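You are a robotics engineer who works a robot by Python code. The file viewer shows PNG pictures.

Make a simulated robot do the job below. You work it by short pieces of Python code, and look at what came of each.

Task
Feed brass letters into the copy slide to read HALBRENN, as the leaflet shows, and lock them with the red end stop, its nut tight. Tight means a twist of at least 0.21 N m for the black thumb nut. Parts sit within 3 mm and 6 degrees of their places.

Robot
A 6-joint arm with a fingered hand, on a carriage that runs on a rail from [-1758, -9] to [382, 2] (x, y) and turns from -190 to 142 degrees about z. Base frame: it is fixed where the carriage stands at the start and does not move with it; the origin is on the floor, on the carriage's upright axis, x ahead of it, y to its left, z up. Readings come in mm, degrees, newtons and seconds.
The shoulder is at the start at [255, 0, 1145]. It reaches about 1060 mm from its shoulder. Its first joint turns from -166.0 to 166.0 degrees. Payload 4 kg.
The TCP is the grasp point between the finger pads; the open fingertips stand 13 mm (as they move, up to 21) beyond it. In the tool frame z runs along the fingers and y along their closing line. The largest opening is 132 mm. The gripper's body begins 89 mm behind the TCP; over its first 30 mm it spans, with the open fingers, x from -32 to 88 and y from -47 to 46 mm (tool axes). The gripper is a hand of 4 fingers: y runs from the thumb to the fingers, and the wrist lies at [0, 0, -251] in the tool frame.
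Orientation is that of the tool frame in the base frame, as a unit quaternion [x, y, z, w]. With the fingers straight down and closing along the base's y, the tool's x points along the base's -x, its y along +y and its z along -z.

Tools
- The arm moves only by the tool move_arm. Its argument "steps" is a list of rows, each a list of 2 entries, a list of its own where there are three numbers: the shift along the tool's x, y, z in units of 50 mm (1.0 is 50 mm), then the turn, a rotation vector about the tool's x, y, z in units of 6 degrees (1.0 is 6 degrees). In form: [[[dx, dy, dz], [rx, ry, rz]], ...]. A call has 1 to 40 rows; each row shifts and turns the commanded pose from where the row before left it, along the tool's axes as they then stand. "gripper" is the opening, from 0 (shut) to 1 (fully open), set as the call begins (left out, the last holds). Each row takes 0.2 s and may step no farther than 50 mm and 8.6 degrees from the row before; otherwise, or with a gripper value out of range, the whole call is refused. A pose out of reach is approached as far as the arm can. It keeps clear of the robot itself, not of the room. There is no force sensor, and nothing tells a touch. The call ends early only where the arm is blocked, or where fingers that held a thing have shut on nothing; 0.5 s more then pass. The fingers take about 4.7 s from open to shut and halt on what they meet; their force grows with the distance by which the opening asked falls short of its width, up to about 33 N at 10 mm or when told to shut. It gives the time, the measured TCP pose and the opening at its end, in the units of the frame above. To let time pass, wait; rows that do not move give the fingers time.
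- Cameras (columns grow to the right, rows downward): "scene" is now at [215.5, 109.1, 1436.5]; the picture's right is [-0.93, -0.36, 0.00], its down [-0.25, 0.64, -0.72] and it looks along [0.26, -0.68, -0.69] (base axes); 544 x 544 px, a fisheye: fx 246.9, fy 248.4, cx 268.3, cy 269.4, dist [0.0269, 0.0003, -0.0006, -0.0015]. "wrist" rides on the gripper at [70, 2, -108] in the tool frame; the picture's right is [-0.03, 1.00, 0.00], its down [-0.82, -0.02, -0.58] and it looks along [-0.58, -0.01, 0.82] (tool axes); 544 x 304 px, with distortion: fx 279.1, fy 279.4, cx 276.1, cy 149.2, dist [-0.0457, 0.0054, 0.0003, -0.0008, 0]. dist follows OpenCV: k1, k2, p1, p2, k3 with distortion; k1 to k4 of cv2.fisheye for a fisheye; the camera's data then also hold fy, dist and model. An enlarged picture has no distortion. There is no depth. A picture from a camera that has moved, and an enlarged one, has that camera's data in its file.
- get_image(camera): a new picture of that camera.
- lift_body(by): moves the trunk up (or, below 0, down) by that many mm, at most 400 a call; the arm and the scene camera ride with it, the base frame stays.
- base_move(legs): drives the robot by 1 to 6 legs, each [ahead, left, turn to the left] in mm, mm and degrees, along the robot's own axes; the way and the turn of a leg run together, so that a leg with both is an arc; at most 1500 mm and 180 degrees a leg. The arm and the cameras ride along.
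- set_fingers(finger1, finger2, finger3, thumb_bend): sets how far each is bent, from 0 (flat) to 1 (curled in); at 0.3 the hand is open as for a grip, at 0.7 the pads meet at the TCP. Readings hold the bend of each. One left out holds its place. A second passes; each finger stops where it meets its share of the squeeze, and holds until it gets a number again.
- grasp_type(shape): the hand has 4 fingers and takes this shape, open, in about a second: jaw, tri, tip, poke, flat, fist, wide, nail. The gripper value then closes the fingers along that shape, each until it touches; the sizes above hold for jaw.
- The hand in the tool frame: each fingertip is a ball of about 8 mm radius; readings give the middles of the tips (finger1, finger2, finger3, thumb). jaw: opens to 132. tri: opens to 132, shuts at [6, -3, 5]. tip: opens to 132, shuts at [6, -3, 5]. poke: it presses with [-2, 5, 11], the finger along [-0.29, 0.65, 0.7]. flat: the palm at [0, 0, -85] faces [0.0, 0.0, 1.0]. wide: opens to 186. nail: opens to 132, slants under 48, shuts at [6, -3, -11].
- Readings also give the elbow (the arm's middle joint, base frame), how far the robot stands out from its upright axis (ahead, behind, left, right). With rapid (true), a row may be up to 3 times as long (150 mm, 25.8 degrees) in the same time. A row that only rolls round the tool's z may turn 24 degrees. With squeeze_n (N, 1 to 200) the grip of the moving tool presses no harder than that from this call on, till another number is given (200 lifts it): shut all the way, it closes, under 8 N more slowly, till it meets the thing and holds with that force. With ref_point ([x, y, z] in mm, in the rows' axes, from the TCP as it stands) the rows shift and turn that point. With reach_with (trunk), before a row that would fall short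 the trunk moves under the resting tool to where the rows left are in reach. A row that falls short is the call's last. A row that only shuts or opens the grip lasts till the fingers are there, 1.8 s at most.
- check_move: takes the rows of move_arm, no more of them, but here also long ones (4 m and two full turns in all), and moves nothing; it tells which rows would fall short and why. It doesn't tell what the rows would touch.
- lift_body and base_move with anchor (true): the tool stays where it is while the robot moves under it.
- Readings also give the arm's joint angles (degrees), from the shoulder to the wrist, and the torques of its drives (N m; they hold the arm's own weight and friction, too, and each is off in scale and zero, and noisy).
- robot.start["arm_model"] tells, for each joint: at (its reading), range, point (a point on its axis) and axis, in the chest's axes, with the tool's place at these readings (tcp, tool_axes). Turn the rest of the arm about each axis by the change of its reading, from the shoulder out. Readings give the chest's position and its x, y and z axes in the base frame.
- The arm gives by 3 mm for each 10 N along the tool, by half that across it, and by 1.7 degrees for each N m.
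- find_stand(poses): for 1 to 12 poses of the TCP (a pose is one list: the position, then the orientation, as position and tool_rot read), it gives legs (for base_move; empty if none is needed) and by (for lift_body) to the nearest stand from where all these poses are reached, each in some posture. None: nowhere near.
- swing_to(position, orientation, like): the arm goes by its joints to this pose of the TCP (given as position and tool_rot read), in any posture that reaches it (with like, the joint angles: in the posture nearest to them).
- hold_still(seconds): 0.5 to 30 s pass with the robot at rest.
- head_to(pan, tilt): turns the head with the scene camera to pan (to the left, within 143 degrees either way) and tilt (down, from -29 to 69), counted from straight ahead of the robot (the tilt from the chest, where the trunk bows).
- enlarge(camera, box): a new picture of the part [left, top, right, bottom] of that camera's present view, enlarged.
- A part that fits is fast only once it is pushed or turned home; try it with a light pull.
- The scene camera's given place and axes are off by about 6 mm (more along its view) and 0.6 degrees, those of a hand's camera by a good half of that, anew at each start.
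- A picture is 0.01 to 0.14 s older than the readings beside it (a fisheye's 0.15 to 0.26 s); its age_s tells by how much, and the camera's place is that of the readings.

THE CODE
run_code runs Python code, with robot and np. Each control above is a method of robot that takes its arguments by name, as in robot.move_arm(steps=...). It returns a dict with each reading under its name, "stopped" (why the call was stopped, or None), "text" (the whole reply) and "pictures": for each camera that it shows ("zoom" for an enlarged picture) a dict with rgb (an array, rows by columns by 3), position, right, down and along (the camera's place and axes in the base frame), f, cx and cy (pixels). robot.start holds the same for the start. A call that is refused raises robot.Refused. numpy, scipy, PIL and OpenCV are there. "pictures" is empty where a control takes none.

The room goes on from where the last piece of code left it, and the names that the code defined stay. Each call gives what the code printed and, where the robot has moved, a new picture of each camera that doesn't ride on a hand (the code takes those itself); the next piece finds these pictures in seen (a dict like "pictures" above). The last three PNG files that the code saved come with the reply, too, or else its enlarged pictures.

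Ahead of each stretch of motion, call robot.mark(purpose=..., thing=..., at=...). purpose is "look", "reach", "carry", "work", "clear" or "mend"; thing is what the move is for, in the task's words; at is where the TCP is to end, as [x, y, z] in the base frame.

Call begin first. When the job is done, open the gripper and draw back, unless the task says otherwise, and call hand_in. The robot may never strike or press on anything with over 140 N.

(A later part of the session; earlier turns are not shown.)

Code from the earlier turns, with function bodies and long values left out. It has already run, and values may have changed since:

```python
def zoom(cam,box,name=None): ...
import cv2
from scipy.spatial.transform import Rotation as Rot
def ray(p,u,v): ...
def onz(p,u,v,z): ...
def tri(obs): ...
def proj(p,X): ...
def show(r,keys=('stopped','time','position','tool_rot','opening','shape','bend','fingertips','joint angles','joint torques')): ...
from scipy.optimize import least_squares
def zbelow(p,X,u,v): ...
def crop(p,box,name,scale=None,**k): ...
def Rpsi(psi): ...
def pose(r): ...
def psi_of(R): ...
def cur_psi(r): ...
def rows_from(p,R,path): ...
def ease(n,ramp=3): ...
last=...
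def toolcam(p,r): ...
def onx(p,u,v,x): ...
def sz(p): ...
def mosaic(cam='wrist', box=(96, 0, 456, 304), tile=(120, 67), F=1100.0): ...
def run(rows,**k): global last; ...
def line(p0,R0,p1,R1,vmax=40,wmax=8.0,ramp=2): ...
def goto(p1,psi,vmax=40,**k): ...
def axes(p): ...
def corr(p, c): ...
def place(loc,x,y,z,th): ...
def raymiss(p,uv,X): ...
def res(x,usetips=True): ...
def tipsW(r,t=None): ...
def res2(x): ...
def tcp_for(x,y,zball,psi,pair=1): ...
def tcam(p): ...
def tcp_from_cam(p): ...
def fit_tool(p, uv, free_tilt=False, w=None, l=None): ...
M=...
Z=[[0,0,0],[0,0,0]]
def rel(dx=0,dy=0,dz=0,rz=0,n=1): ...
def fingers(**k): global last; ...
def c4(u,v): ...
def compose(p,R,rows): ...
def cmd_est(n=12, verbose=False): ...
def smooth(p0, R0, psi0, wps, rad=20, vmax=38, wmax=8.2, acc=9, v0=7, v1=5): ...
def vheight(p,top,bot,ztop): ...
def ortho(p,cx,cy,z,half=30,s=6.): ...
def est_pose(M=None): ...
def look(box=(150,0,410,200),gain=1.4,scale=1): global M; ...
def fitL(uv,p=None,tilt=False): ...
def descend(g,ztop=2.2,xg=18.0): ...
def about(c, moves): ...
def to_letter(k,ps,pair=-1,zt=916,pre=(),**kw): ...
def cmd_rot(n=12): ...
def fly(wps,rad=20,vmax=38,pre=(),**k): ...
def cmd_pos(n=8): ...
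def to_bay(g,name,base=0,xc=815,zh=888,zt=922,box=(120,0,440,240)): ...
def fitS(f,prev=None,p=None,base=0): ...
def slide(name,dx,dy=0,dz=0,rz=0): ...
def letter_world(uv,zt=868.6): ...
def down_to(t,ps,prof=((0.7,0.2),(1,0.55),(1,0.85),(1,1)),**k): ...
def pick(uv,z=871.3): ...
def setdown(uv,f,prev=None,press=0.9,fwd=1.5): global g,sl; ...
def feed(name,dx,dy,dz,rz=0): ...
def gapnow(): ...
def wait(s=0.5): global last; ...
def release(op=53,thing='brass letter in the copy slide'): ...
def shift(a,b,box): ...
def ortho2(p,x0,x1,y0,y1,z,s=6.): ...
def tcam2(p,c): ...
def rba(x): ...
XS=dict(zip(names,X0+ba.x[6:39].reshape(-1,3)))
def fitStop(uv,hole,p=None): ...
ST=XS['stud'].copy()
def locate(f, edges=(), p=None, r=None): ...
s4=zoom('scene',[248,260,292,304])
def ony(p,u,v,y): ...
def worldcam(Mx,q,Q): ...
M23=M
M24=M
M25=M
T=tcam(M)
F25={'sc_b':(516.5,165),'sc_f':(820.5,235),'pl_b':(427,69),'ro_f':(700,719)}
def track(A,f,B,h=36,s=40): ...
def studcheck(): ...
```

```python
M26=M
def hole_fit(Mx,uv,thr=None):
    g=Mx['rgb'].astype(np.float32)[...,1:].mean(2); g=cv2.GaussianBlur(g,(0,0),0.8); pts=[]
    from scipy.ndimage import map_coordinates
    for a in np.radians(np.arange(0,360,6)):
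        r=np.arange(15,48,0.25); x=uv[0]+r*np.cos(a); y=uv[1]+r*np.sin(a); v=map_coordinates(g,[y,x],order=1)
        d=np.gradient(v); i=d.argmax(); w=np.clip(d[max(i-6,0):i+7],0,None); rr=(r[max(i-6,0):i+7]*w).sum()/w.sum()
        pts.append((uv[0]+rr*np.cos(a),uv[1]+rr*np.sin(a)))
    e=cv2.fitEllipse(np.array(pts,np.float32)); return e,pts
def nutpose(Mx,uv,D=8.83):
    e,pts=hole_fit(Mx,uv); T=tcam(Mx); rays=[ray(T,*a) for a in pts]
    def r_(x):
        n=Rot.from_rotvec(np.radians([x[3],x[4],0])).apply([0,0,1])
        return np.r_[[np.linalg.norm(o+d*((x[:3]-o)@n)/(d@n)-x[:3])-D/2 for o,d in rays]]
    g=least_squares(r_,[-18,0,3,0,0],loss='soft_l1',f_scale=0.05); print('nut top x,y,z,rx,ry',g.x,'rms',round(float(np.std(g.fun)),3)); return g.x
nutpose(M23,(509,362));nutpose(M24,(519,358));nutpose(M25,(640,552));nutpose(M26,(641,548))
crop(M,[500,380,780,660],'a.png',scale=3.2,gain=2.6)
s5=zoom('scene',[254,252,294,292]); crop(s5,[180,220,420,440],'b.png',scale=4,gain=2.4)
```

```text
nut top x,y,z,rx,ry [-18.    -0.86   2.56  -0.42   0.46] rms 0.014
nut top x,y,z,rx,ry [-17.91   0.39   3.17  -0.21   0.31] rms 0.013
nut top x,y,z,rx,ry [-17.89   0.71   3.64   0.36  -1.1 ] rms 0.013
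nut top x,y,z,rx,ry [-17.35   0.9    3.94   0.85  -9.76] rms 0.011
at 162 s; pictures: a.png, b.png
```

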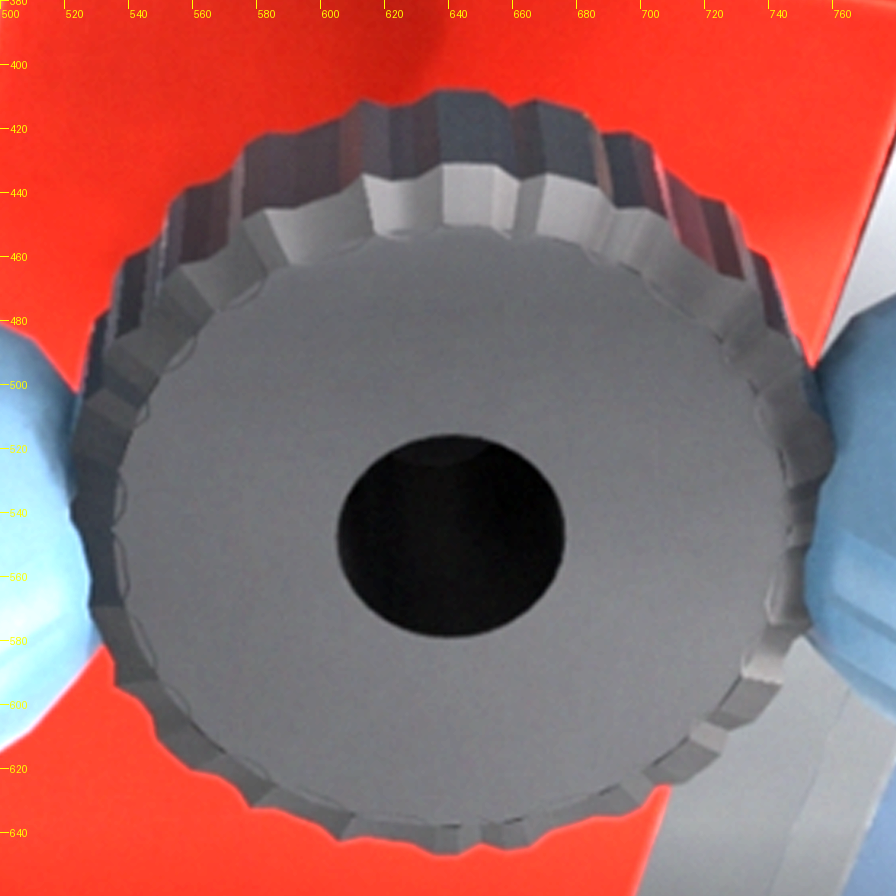

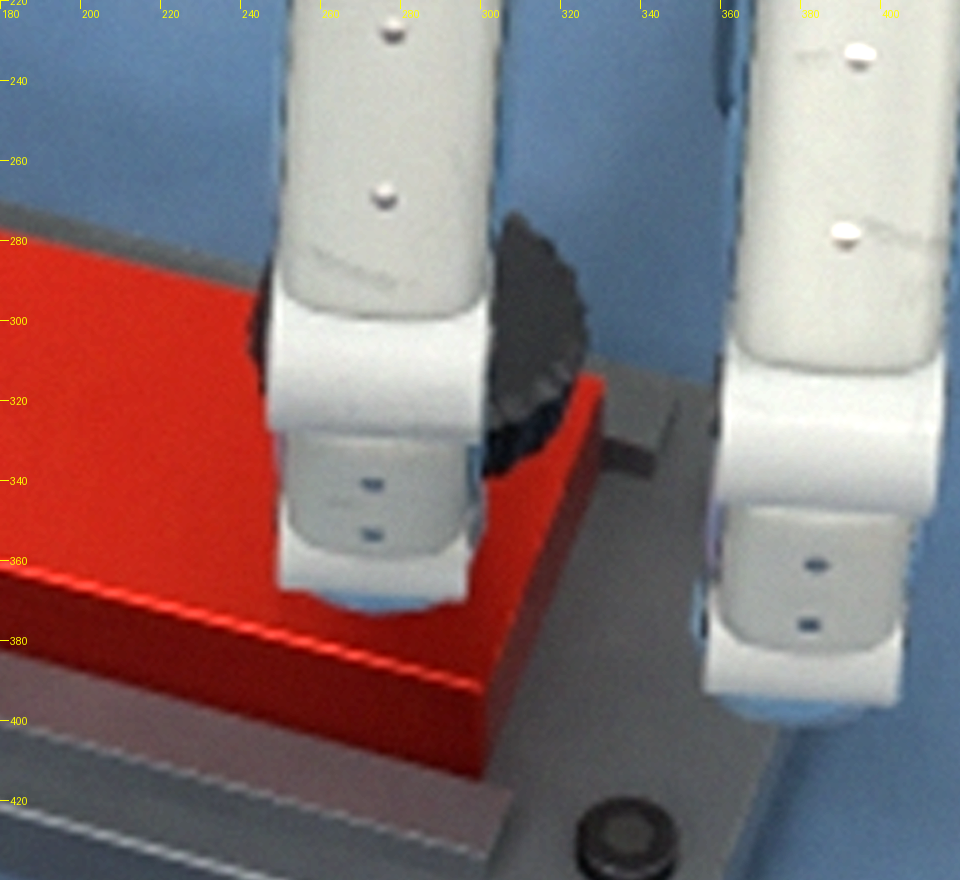

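```python
run(rel(-1.8,-0.2,0.3,n=2))
look(box=(120,20,440,304),gain=1.8);studcheck();nutpose(M,(640,552))
crop(M,[420,260,860,700],'a.png',scale=2.2,gain=2.6)
```

```text
t 162.2 stop None pos [775.4, -576.8, 903.3] psi 194.93 tilt [-0.01  0.11] open 49.9
  tips [[18.0, 32.1, 4.9], [-18.1, 21.0, 7.3], [-18.0, -20.0, 7.4], [17.4, -32.7, 6.4]] tq [-0.4, -21.26, 0.39, -5.59, 0.08, 0.04, -0.06] j [5.2, 33.2, 0.0, 121.5, 0.0, 25.4, -160.7]
cam tcp [ 775.17 -575.41  903.22]
locate [-0.64 -0.27 -0.39 -0.    0.01 -0.06] res [-0.4 -0.4  0.4 -0.3  0.4  0.5 -0.7  0. ]
tcp [ 774.65 -576.37  902.87] stud in tool [-17.93   1.15  14.81] cmd [ 775.42 -576.19  903.25]
nut top x,y,z,rx,ry [-17.54   0.95   3.7    0.58  -5.6 ] rms 0.011
at 162 s; pictures: scene, a.png
```

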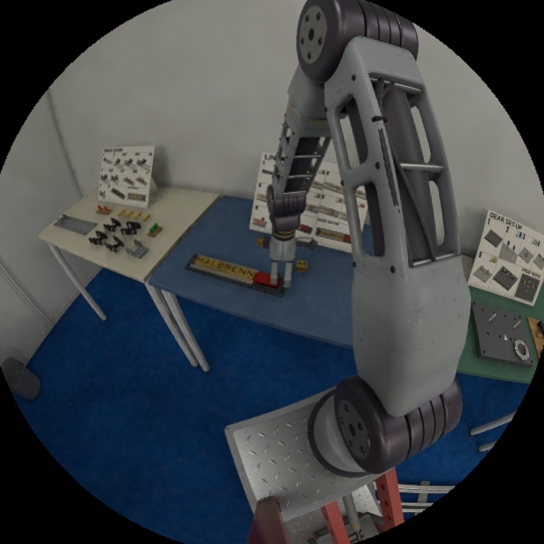

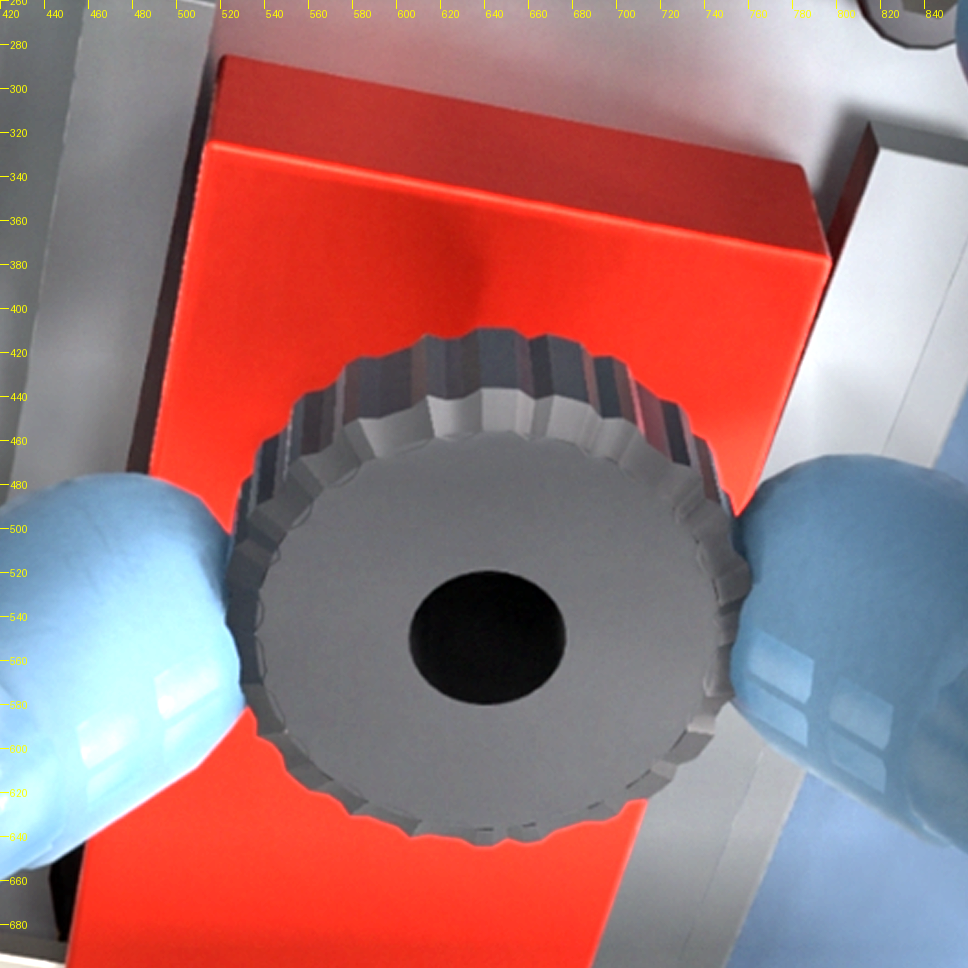

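```python
run(rel(-0.8,0.1,0.2)+rel(-0.1,0,1.2))
look(box=(120,20,440,304),gain=1.8);studcheck();nutpose(M,(640,553))
crop(M,[420,260,860,700],'a.png',scale=2.0,gain=2.6)
```

```text
t 162.9 stop None pos [774.7, -575.8, 902.3] psi 194.93 tilt [-0.01  0.11] open 49.9
  tips [[18.0, 32.1, 4.9], [-18.1, 21.0, 7.3], [-18.0, -20.0, 7.4], [17.4, -32.7, 6.4]] tq [-0.48, -20.75, 0.38, -5.54, 0.14, -0.08, -0.06] j [5.0, 33.2, 0.0, 121.6, 0.0, 25.3, -160.4]
cam tcp [ 774.79 -574.62  902.37]
locate [ 1.65 -0.28  0.46 -0.   -0.03 -0.02] res [-0.9 -0.1  0.6 -0.4  0.6  0.8 -0.6  0.1]
tcp [ 776.39 -575.49  902.8 ] stud in tool [-16.01   0.75  14.74] cmd [ 776.23 -575.87  901.75]
nut top x,y,z,rx,ry [-17.92   0.94   3.6    0.75  -0.79] rms 0.014
at 163 s; pictures: scene, a.png
```

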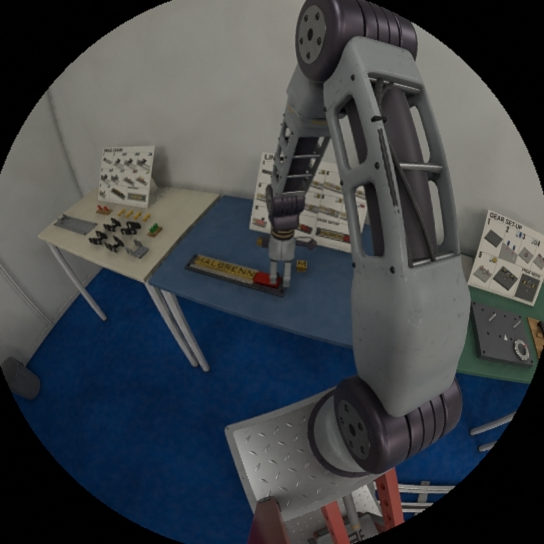

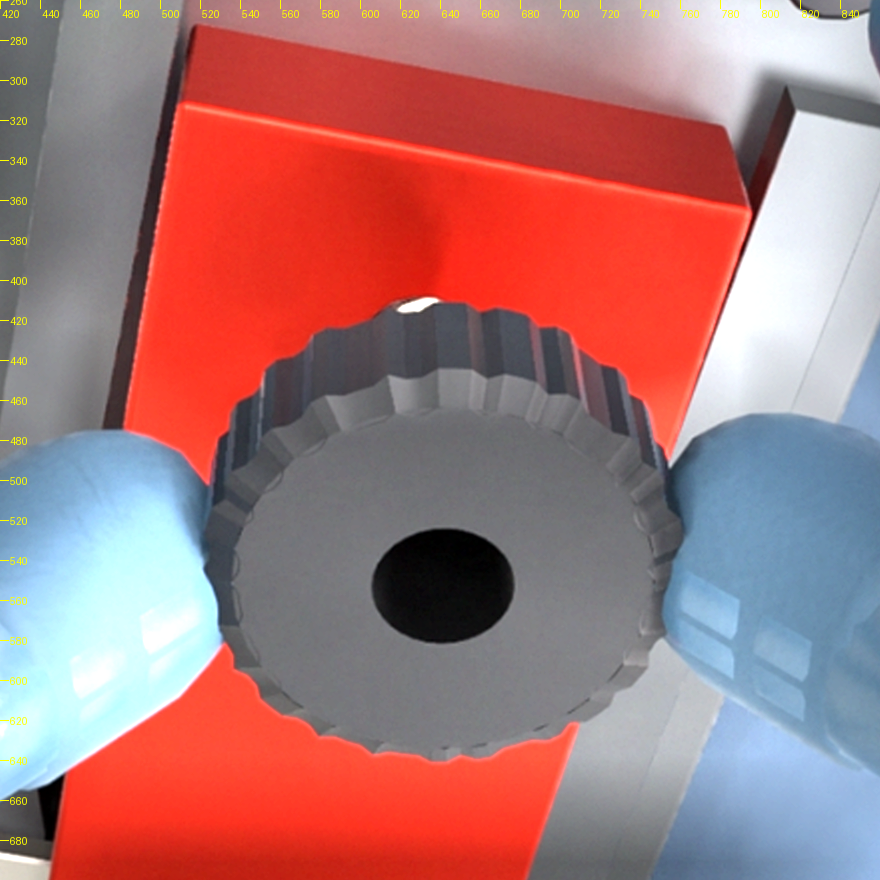

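```python
def turn_rows(dpsi,dz=0,step=8.0,ramp=2,shift=(0,0),p=None,R=None):
    if p is None: p,R=cmd_pos(),cmd_rot()
    n=1
    while np.diff(np.r_[0,ease(n,ramp)]).max()*abs(dpsi)>step: n+=1
    path=[]
    for s in ease(n,ramp):
        Rz=Rot.from_rotvec([0,0,np.radians(dpsi*s)]); c=np.array([ST[0],ST[1],0])
        path.append((c+Rz.apply(p-c+R.apply([shift[0],shift[1],0])*min(1,3*s))+[0,0,dz*s],Rz*R))
    return rows_from(p,R,path)
robot.mark(purpose='work',thing='black thumb nut',at=[792,-554,901])
run(turn_rows(-105,-0.6,shift=(0.4,0)))
look(box=(120,20,440,304),gain=1.8);nutpose(M,(640,553));print(cmd_pos())
s5=zoom('scene',[254,252,294,292]); crop(s5,[100,150,460,450],'b.png',scale=2.7,gain=2.4)
```

```text
t 166.4 stop None pos [791.2, -551.8, 902.2] psi 90.00 tilt [0.16 0.  ] open 50.1
  tips [[18.0, 32.1, 4.9], [-18.1, 21.0, 7.3], [-18.0, -20.0, 7.4], [17.4, -32.7, 6.4]] tq [-1.51, -21.67, 0.57, -5.37, 0.17, -0.18, -0.11] j [1.8, 32.6, 0.0, 123.3, 0.2, 24.1, -52.5]
cam tcp [ 790.62 -551.24  902.63]
nut top x,y,z,rx,ry [-17.04   0.83   3.22   1.52  -6.08] rms 0.334
[ 790.63 -553.45  901.78]
at 166 s; pictures: scene, a.png, b.png
```

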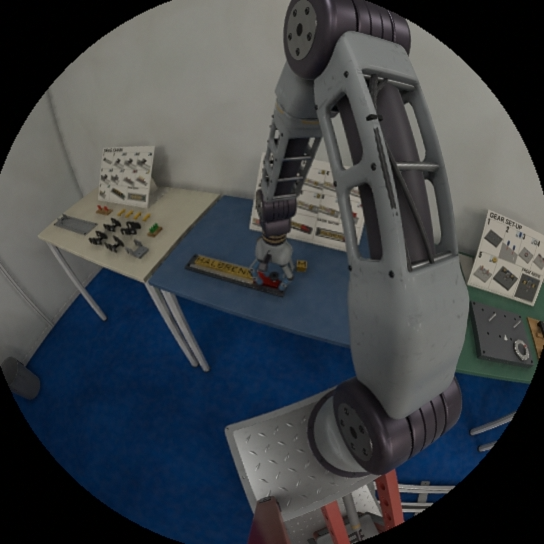

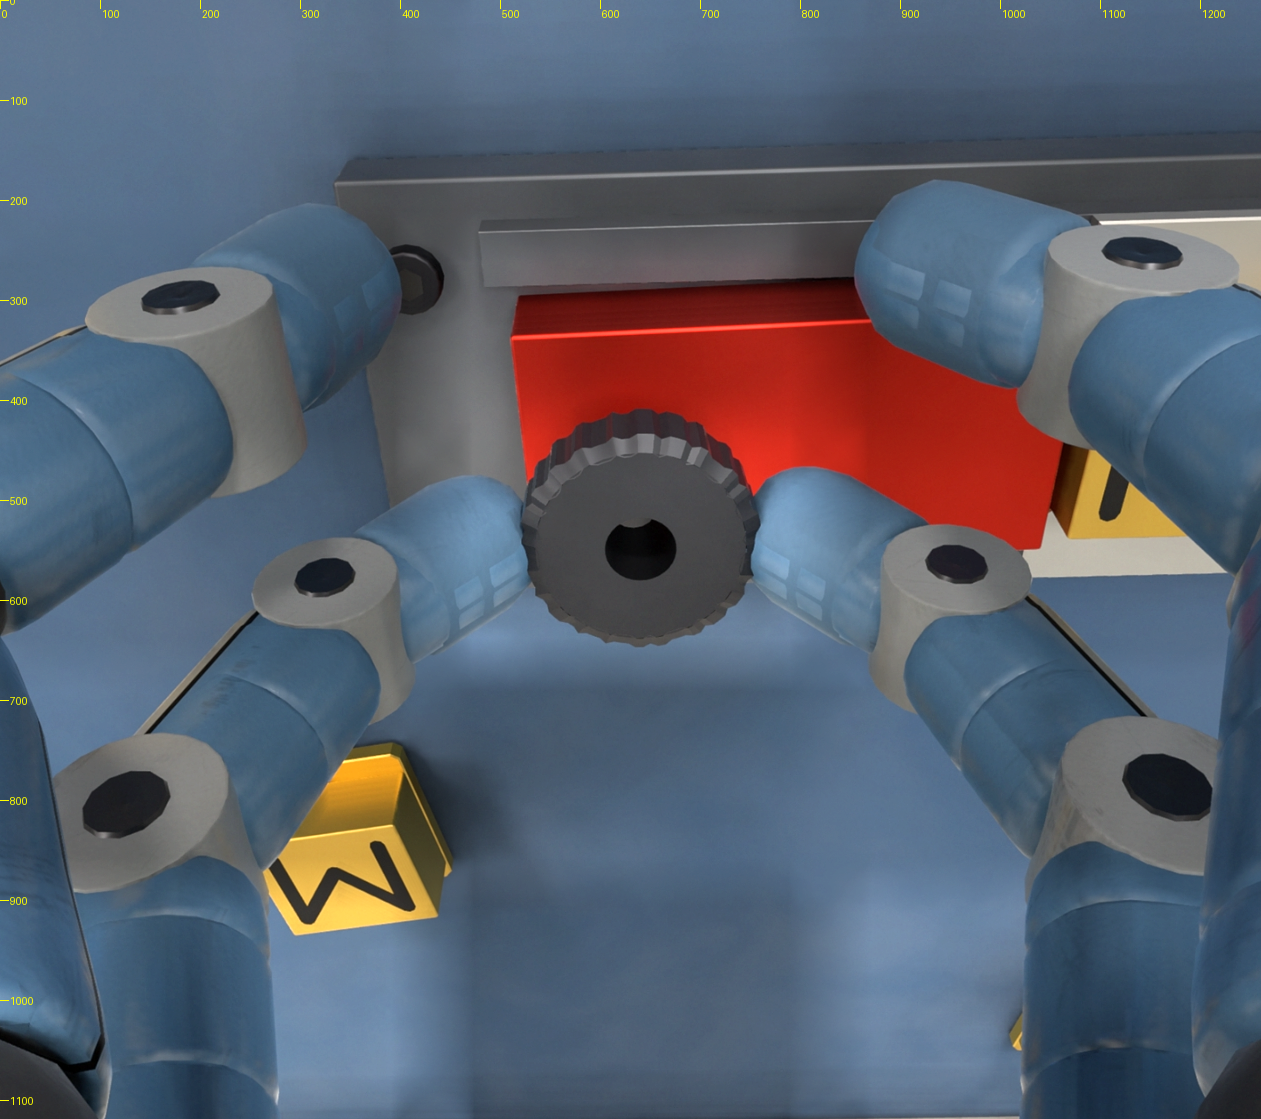

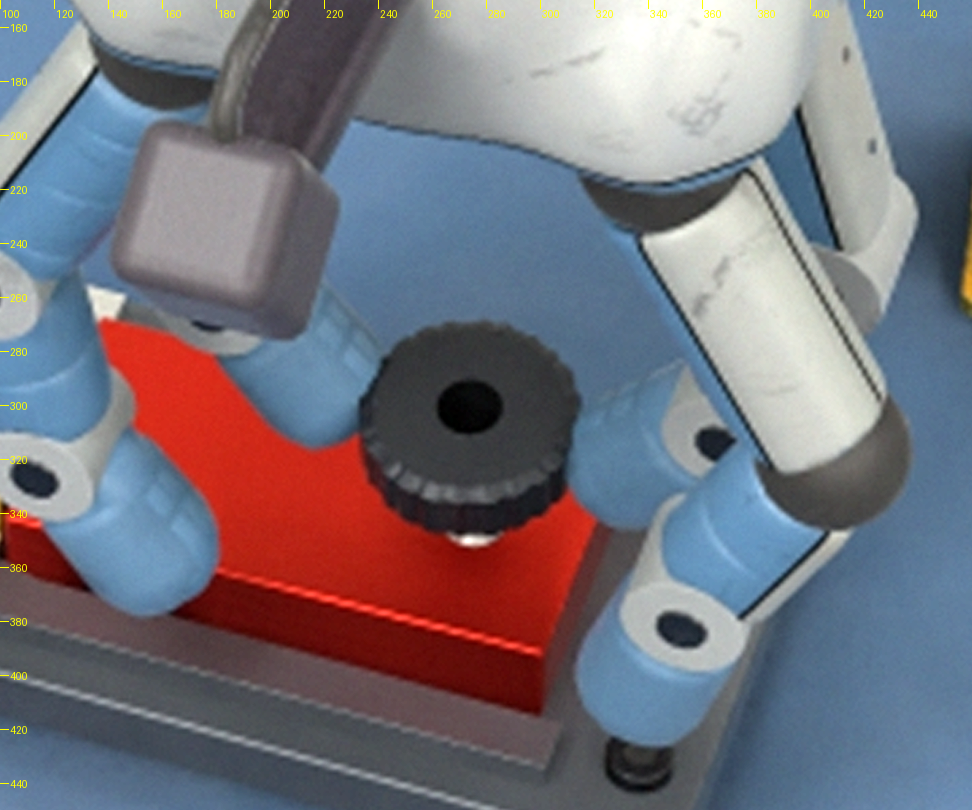

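```python
M27=M
q,Q=locate({'pl_f':(334,184),'sc_f':(408,283)},[(1250,155,'f')])
print('tcp',q,'stud in tool',Q.inv().apply(ST-q))
W=worldcam(M,q,Q)
X,e=tri([(W,640.5,548.5),(s5,100+469/2.7,150+406/2.7)]);print(X,e,Q.inv().apply(X-q))
print('scene offset at stud',proj(s4,ST)*1.8,'obs (558,424)')
def nutpose(Mx,uv,D=8.83,skip=None):
    e,pts=hole_fit(Mx,uv); T=tcam(Mx)
    if skip: pts=[a for a,an in zip(pts,range(0,360,6)) if not skip[0]<an<skip[1]]
    rays=[ray(T,*a) for a in pts]
    def r_(x):
        n=Rot.from_rotvec(np.radians([x[3],x[4],0])).apply([0,0,1])
        return np.r_[[np.linalg.norm(o+d*((x[:3]-o)@n)/(d@n)-x[:3])-D/2 for o,d in rays]]
    g=least_squares(r_,[-18,0,3,0,0],loss='soft_l1',f_scale=0.03); print('nut top x,y,z,rx,ry',g.x,'rms',round(float(np.std(g.fun)),3)); return g.x
nutpose(M,(640,549),skip=(215,300))
print(robot.check_move(steps=[Z])['text'],tipsW(last))
```

```text
locate [ 0.81 -0.67  0.26 -0.02  0.01  0.11] res [ 1.  -0.5 -0.8  1.4 -1.1]
tcp [ 791.71 -552.19  902.67] stud in tool [-18.43  -0.12  14.63]
[ 792.49 -569.99  898.77] [0.3, 0.3] [-17.8    0.74   3.91]
scene offset at stud [[554.69 427.65]] obs (558,424)
nut top x,y,z,rx,ry [-17.26   0.82   3.6    1.03  -7.89] rms 0.012
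every row is in reach
fingertips at the last pose, as now bent (base frame): [[823.0, -536.0, 897.0], [812.0, -572.0, 895.0], [771.0, -572.0, 895.0], [758.0, -536.0, 895.0]] [[ 823.31 -533.8   897.39]
 [ 812.22 -569.9   894.96]
 [ 771.22 -569.8   894.74]
 [ 758.52 -534.4   895.71]]
at 166 s; pictures: scene
```

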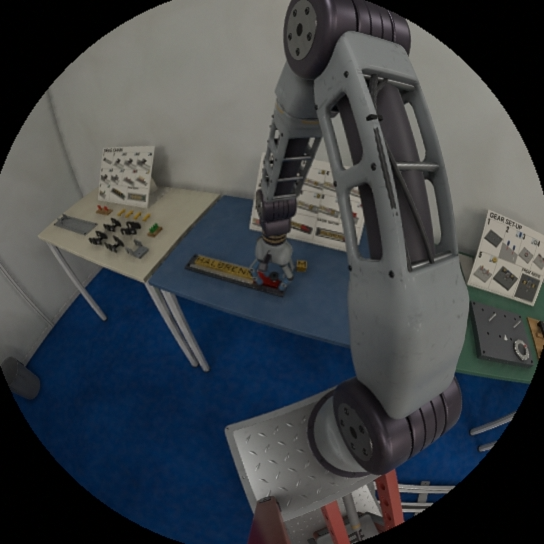

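```python
run(rel(-0.6,-0.3,0.8)+rel(-0.2,0,0.9))
look(box=(120,20,440,304),gain=1.8);nutpose(M,(640,551),skip=(215,320));print(cmd_pos())
```

```text
t 167.1 stop None pos [791.3, -554.0, 900.5] psi 90.00 tilt [0.16 0.  ] open 50.1
  tips [[18.0, 32.1, 4.9], [-18.1, 21.0, 7.3], [-18.0, -20.0, 7.4], [17.4, -32.7, 6.4]] tq [-0.83, -22.2, 0.04, -5.7, 0.31, -0.11, -0.13] j [2.0, 33.0, 0.0, 123.2, 0.3, 23.8, -52.9]
cam tcp [ 789.82 -553.94  899.39]
nut top x,y,z,rx,ry [-17.65   0.72   3.44   0.78  -3.33] rms 0.011
[ 790.38 -554.33  900.12]
at 167 s; pictures: scene, a.png
```

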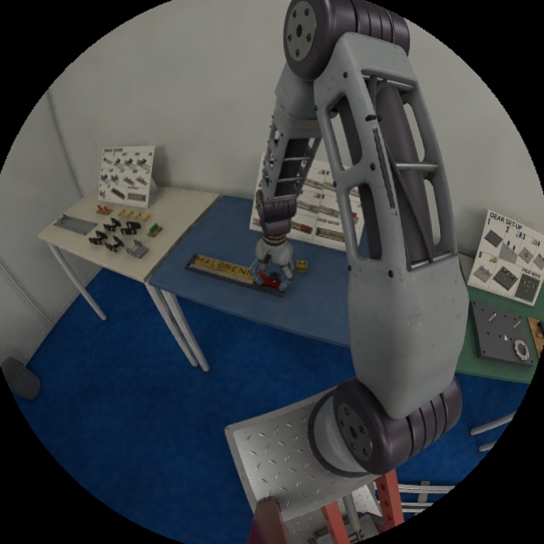

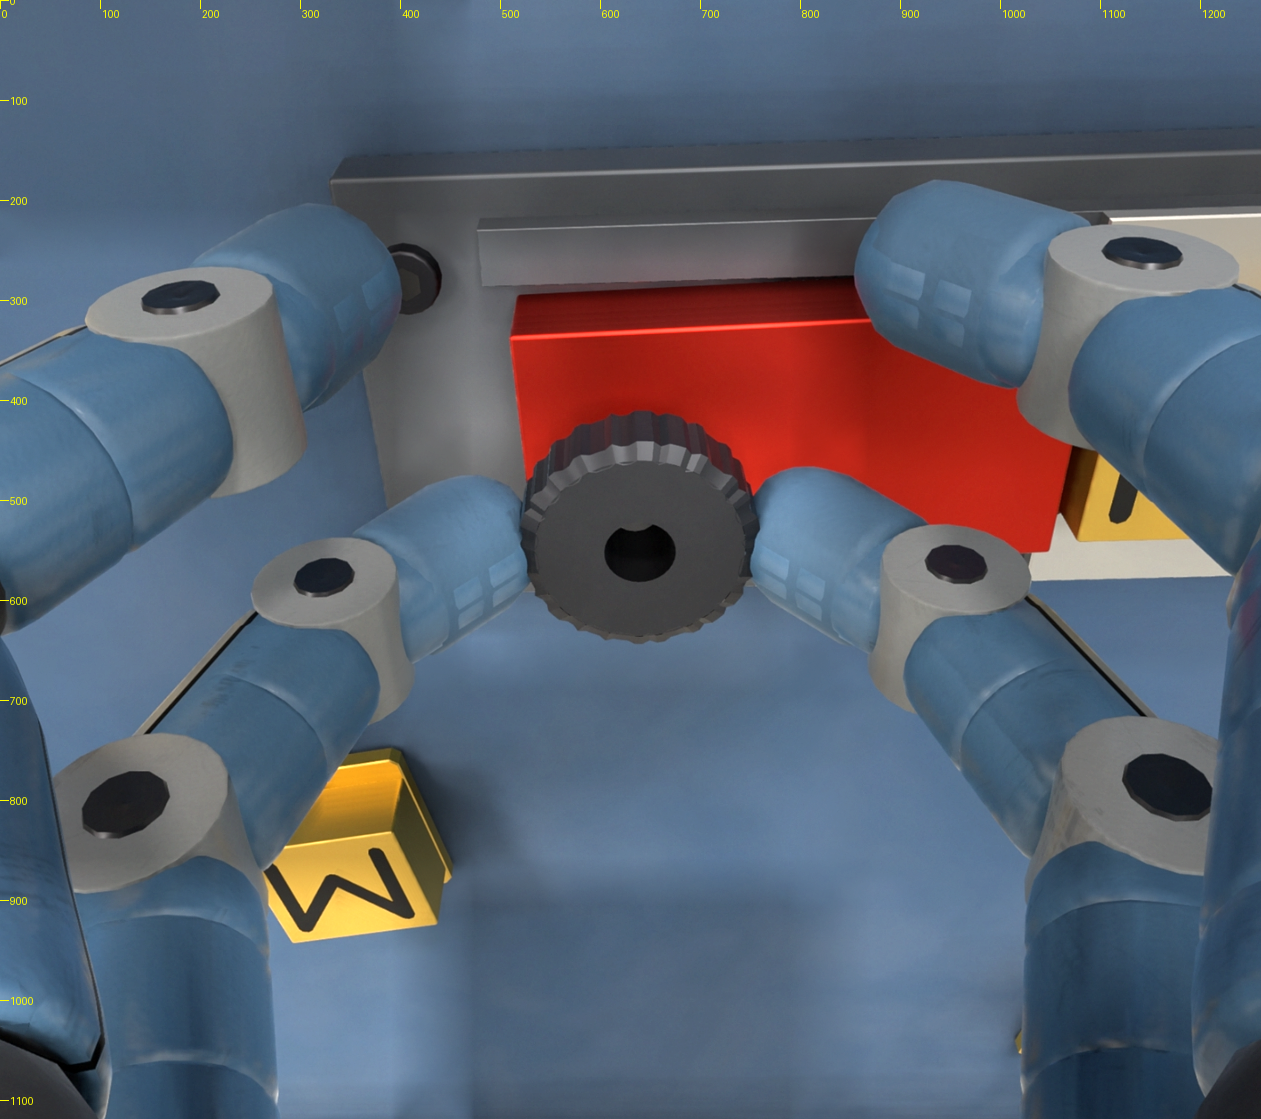

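```python
F27={'pl_f':(334,184),'sc_f':(408,283)}
def check90():
    f=track(M27,{'pl_f':(334,184),'a':(512,338),'b':(1042,549),'c':(438,916)},M)
    q,Q=locate(f); s=Q.inv().apply(ST-q); print('tcp',q,'stud in tool',s,'cmd',cmd_pos()); return q,Q
W=worldcam(M27,q,Q)
XS['a']=onz(W,512,338,873.6);XS['b']=onz(W,1042,549,873.4);XS['c']=onz(W,438,916,867.5)
check90()
run(rel(0,0,2.5,n=3))
look(box=(120,20,440,304),gain=1.8);nutpose(M,(640,551),skip=(200,335));check90()
```

```text
locate [ 1.01  0.5   0.14 -0.04 -0.04 -0.06] res [ 0.7 -0.7 -0.4  0.  -0.1  0.3  0.2  0.4]
tcp [ 791.57 -553.46  900.08] stud in tool [-17.16   0.06  12.03] cmd [ 790.38 -554.33  900.12]
t 167.9 stop None pos [790.8, -555.5, 898.7] psi 90.00 tilt [0.24 0.08] open 50.1
  tips [[18.0, 32.1, 4.9], [-18.1, 21.0, 7.3], [-18.0, -20.0, 7.4], [17.4, -32.7, 6.4]] tq [0.19, -21.99, 0.69, -5.42, 0.26, 0.0, -0.09] j [2.1, 33.1, 0.0, 123.2, 0.4, 23.6, -53.1]
cam tcp [ 790.04 -553.62  896.89]
nut top x,y,z,rx,ry [-17.82   1.08   3.77   0.14  -0.02] rms 0.01
locate [ 0.23  0.55  0.84 -0.08 -0.   -0.06] res [ 0.5 -0.7 -0.4  0.1 -0.1  0.1 -0.   0.8]
tcp [ 790.65 -554.01  898.64] stud in tool [-16.62   0.96  10.59] cmd [ 790.37 -554.33  897.69]
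at 168 s; pictures: scene, a.png
```

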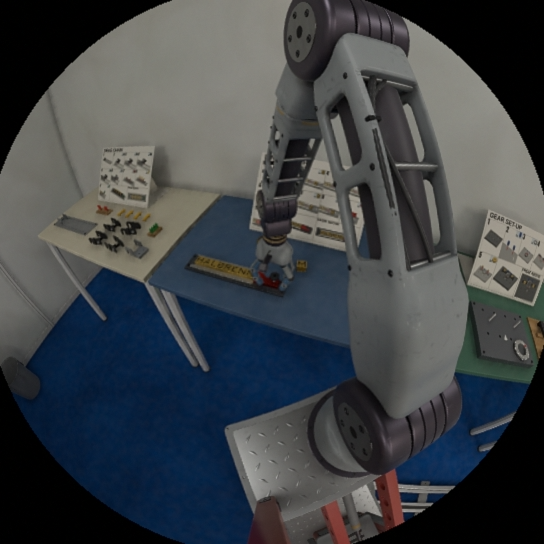

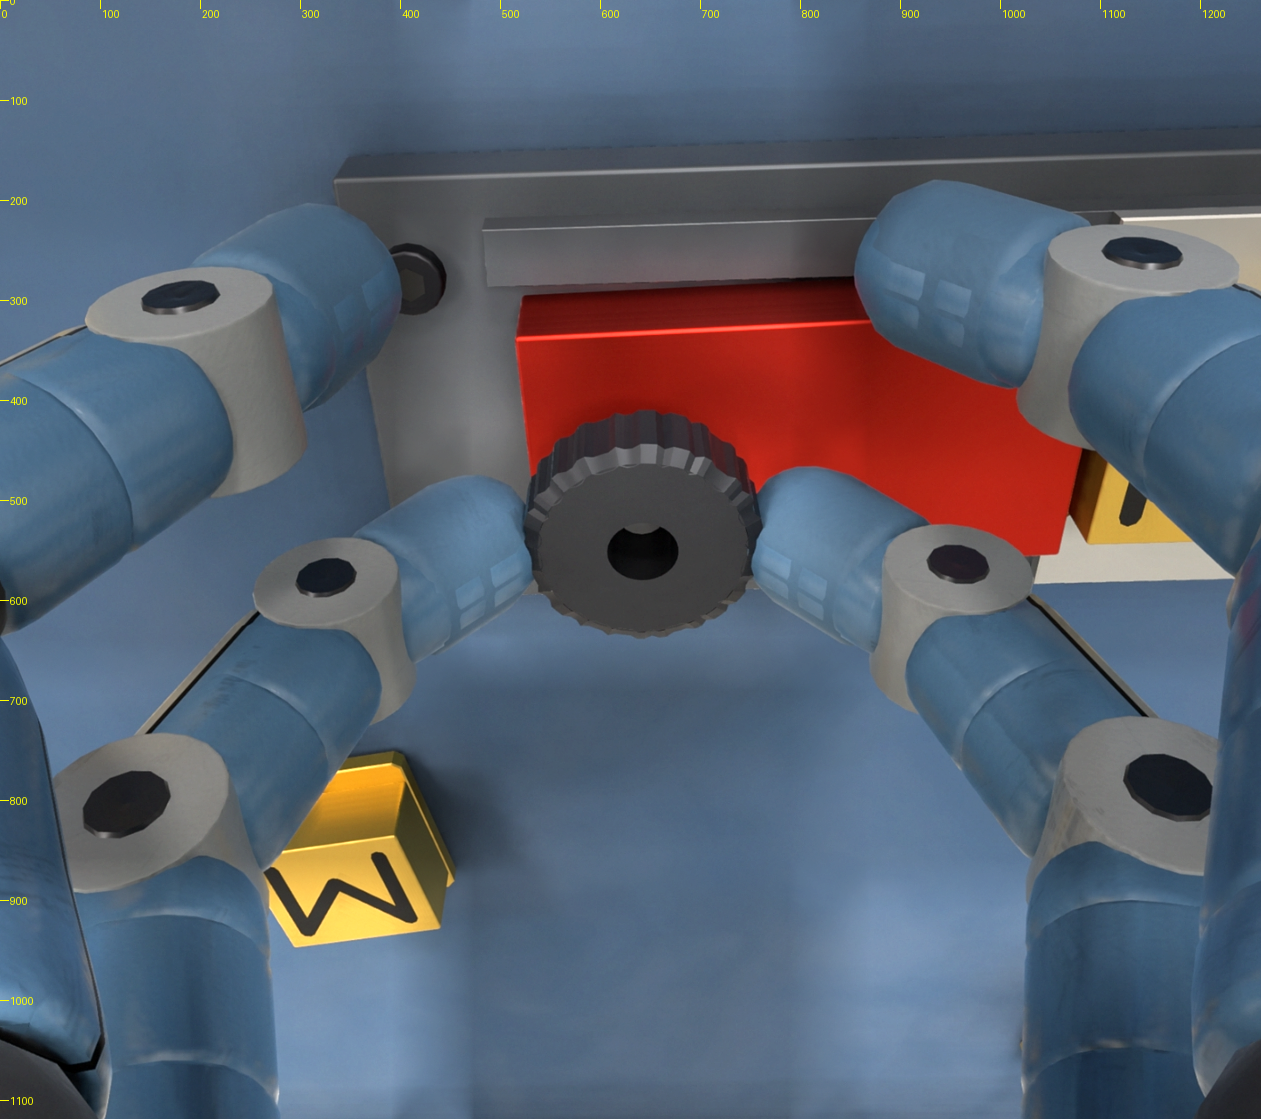

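```python
run(rel(0.2,0.2,2.4,n=3))
look(box=(120,20,440,304),gain=1.8);nutpose(M,(641,551),skip=(190,345));check90()
crop(M,[420,260,860,700],'a.png',scale=2.0,gain=2.4)
```

```text
t 168.8 stop None pos [789.4, -554.4, 897.3] psi 90.00 tilt [ 0.24 -0.08] open 50.1
  tips [[18.0, 32.1, 4.9], [-18.1, 21.0, 7.3], [-18.0, -19.5, 6.8], [17.4, -32.7, 6.4]] tq [-0.3, -20.25, 0.05, -4.18, -0.01, -0.19, -0.05] j [2.1, 33.3, 0.0, 123.2, 0.3, 23.3, -53.0]
cam tcp [ 789.48 -554.8   895.25]
nut top x,y,z,rx,ry [-17.88   0.87   2.69   0.17   0.01] rms 0.013
locate [ 1.43  0.46  0.92 -0.04 -0.03 -0.06] res [ 0.1 -0.7  0.2  0.1  0.   0.4  0.1  0.4]
tcp [ 790.87 -554.14  897.2 ] stud in tool [-16.47   0.75   9.18] cmd [ 790.75 -553.94  895.13]
at 169 s; pictures: scene, a.png
```

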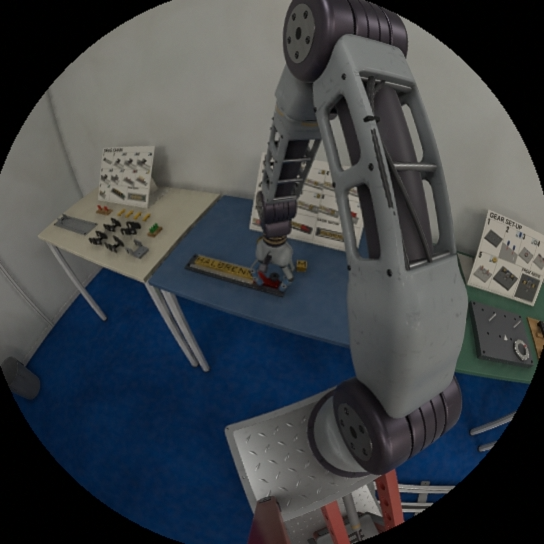

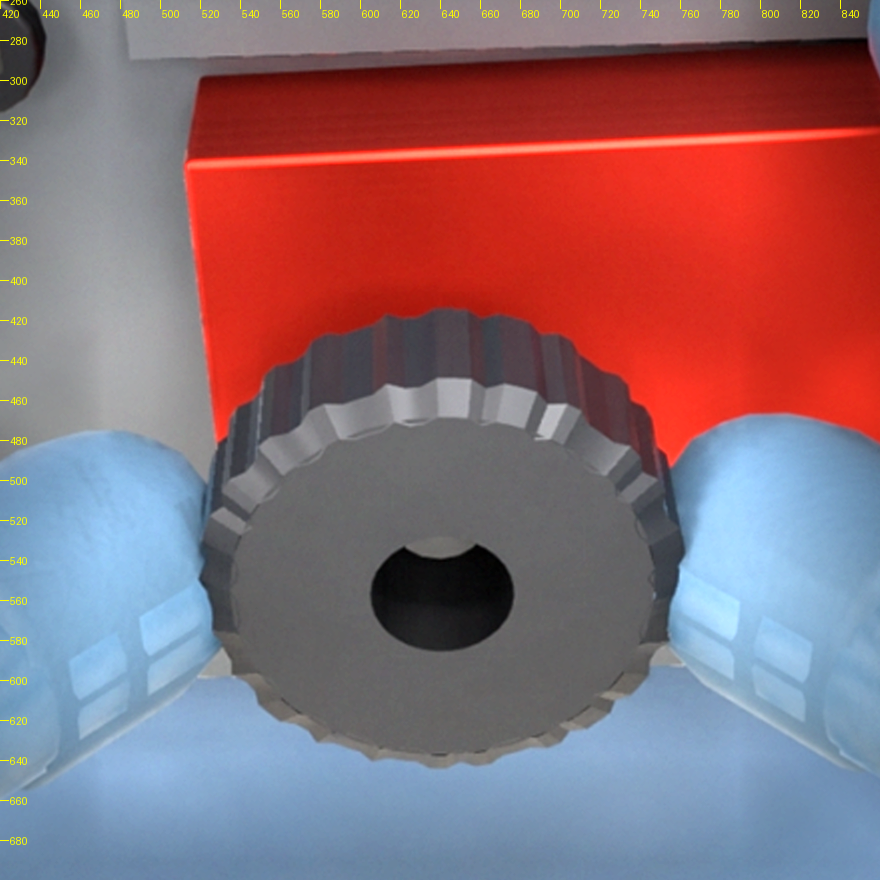

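```python
M28=M
robot.mark(purpose='work',thing='black thumb nut',at=[782,-584,895])
rows=turn_rows(-218,0.0,step=8.4);print(len(rows),robot.check_move(steps=rows)['text'][:60])
run(rows)
look(box=(120,20,440,304),gain=1.8);nutpose(M,(641,553),skip=(190,345));print(cmd_pos())
s5=zoom('scene',[254,252,294,292]); crop(s5,[100,150,460,450],'b.png',scale=2.7,gain=2.4)
```

```text
27 every row is in reach
fingertips at the last pose, as now be
t 174.6 stop None pos [782.8, -585.5, 896.4] psi -127.90 tilt [0.16 0.2 ] open 50.1
  tips [[18.0, 32.1, 4.9], [-18.0, 22.3, 6.8], [-18.0, -19.5, 6.8], [17.4, -32.7, 6.4]] tq [-2.03, -22.46, 0.27, -5.78, 0.33, -0.4, -0.06] j [5.1, 34.9, 0.0, 119.6, 0.5, 25.6, 161.9]
cam tcp [ 782.13 -584.49  896.56]
nut top x,y,z,rx,ry [-17.92   1.26   2.58   0.01   0.39] rms 0.013
[ 782.76 -584.38  895.07]
at 175 s; pictures: scene, a.png, b.png
```

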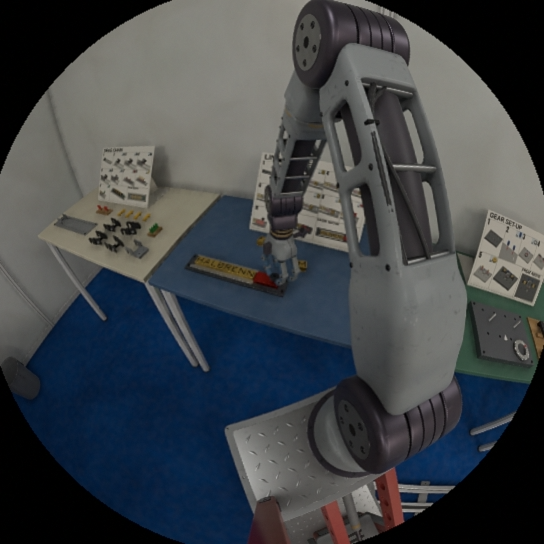

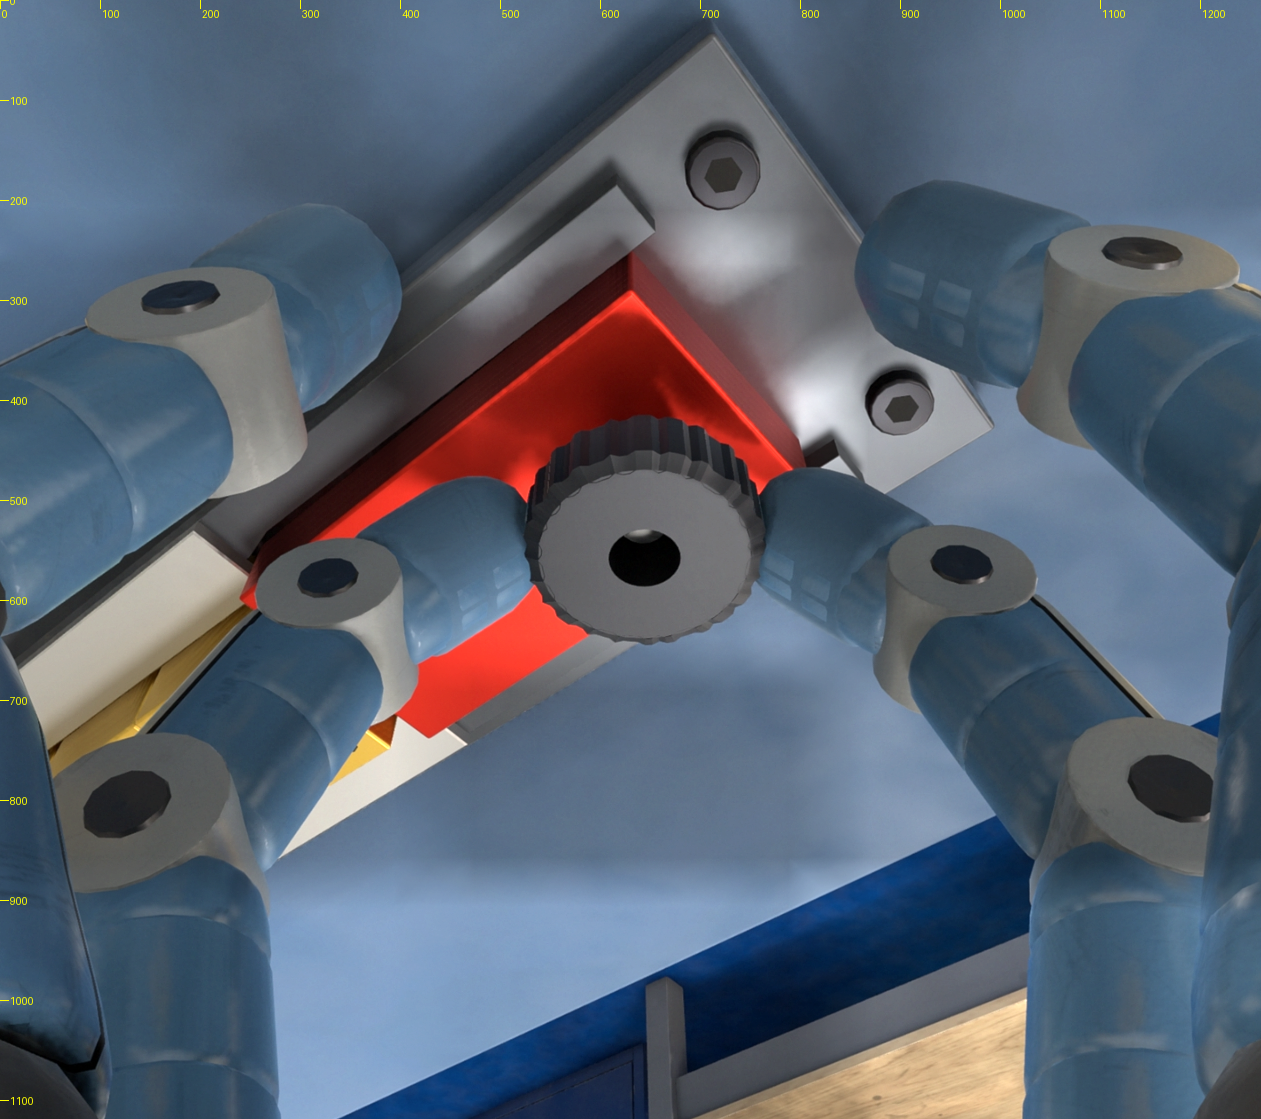

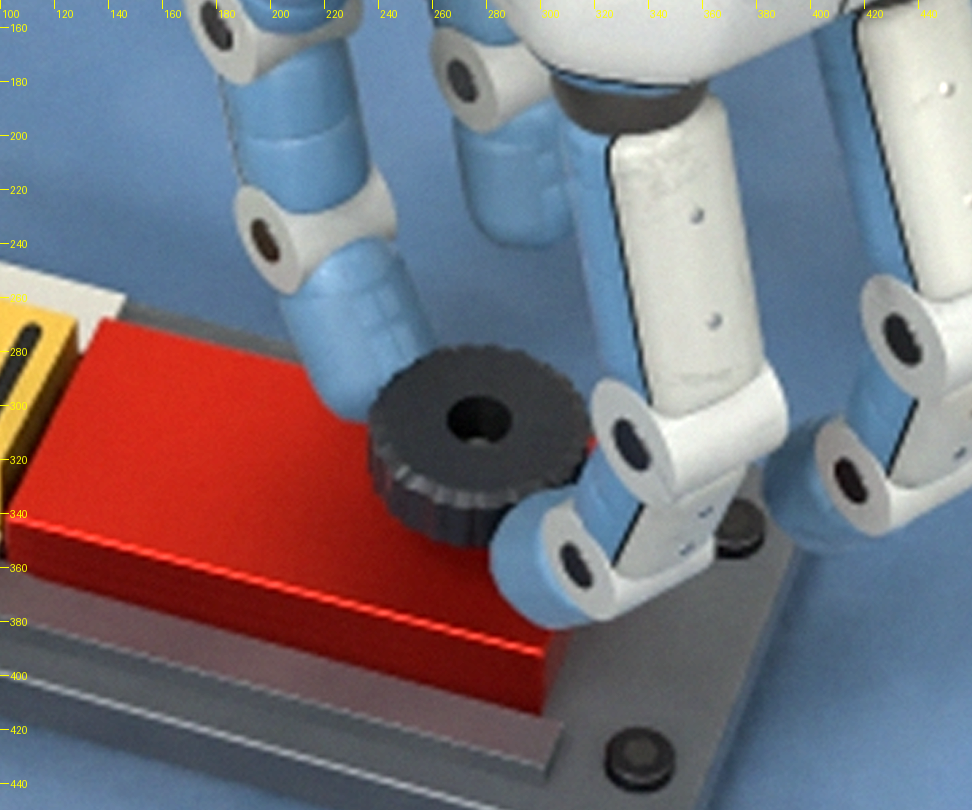

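```python
M29=M;S29=s5
F29={'sc_b':(723.5,174.5),'sc_f':(902,408.5),'pl_b':(714,33),'pl_f':(995,425),'ro_b':(195,530),'ro_f':(467,744)}
q,Q=locate(F29);n_=nutpose(M,(644,558),skip=(190,345));print('tcp',q,'stud in tool',Q.inv().apply(ST-q),'nut top',q+Q.apply(n_[:3]))
def roll(dpsi,step=20,ramp=3,pre=(),post=(),**k):
    # dpsi<0: clockwise from above
    p,R=cmd_pos(),cmd_rot(); p2,R2=compose(p,R,pre); c=R2.inv().apply(ST-p2); c[2]=7
    n=1
    while np.diff(np.r_[0,ease(n,ramp)]).max()*abs(dpsi)>step: n+=1
    rows=list(pre)+[[[0,0,0],[0,0,float(-dpsi*s/6)]] for s in np.diff(np.r_[0,ease(n,ramp)])]+list(post)
    print('ref',c,'rows',len(rows))
    return run(rows,ref_point=[float(x) for x in c],**k)
robot.mark(purpose='work',thing='black thumb nut',at=[776,-577,895])
fingers(finger2=0.565,finger3=0.565)
if gapnow()>36:
    roll(328)
    look(box=(120,20,440,304),gain=1.8);studcheck()
```

```text
locate [ 0.42  0.46 -0.64 -0.01 -0.03  0.46] res [ 0.3 -0.1  0.4 -0.7 -1.9 -1.4 -1.1  1.7  0.6  1.2  2.4 -0.3]
nut top x,y,z,rx,ry [-17.94   1.26   2.59   0.01   0.66] rms 0.013
tcp [ 782.89 -584.53  895.83] stud in tool [-16.35   1.48   7.84] nut top [ 792.79 -569.51  893.31]
t 175.4 stop None pos [783.5, -585.0, 895.4] open 50.1 bend [0.55, 0.56, 0.56, 0.55] 
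  tips [[18.0, 32.1, 4.9], [-18.2, 30.9, 5.9], [-18.1, -30.9, 5.6], [17.4, -32.7, 6.4]] tq [-0.29, -22.58, 0.23, -5.43, 0.21, -0.14, -0.11]
ref [-16.38   1.52   7.  ] rows 19
Traceback (most recent call last):
  File "code127", line 16, in <module>
    roll(328)
    ~~~~^^^^^
  File "code127", line 12, in roll
    return run(rows,ref_point=[float(x) for x in c],**k)
  File "code20", line 6, in run
    last=robot.move_arm(steps=rows,**k); LOG.append((rows,k,last))
Refused: row 2 steps farther than a row can; nothing moved
at 175 s; pictures: scene
```

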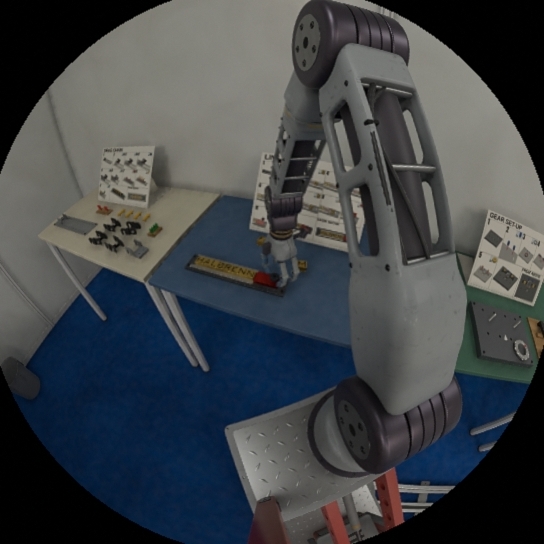

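```python
def turn(dpsi,dz=0,step=17,ramp=3,rad=(-16.5,0.5),**k):
    p,R=cmd_pos(),cmd_rot(); c=R.inv().apply(ST-p)
    sh=(c[0]-rad[0],c[1]-rad[1]) if rad else (0,0)
    rows=turn_rows(dpsi,dz,step=step,ramp=ramp,shift=sh,p=p,R=R)
    t=robot.check_move(steps=rows)['text']; assert t.startswith('every row'),t
    print('rows',len(rows),'shift',np.round(sh,2),'cmd z',round(p[2]+dz,2))
    return run(rows,**(dict(rapid=True) if step>8.6 else {}),**k)
turn(326,0.2)
look(box=(120,20,440,304),gain=1.8);studcheck();n_=nutpose(M,(640,555),skip=(190,345))
```

```text
rows 22 shift [0.12 1.02] cmd z 895.21
t 180.2 stop None pos [775.1, -575.2, 893.8] psi 198.19 tilt [0.08 0.24] open 50.1
  tips [[18.0, 32.1, 4.9], [-18.2, 30.9, 5.9], [-18.1, -30.9, 5.6], [17.4, -32.7, 6.4]] tq [-0.34, -22.12, 0.64, -4.98, 0.08, -0.17, -0.03] j [5.2, 34.2, 0.0, 121.7, 0.3, 24.2, -164.3]
cam tcp [ 774.66 -574.33  893.67]
locate [ 0.81 -0.26 -0.05 -0.02  0.06 -0.37] res [-2.3  1.9  3.3 -1.7  1.9  0.4 -4.  -0.7]
tcp [ 775.69 -575.03  893.68] stud in tool [-16.54  -0.75   5.64] cmd [ 776.04 -576.2   894.98]
nut top x,y,z,rx,ry [-23.31  -0.79   7.98  -6.85  -9.76] rms 0.108
at 180 s; pictures: scene, a.png
```

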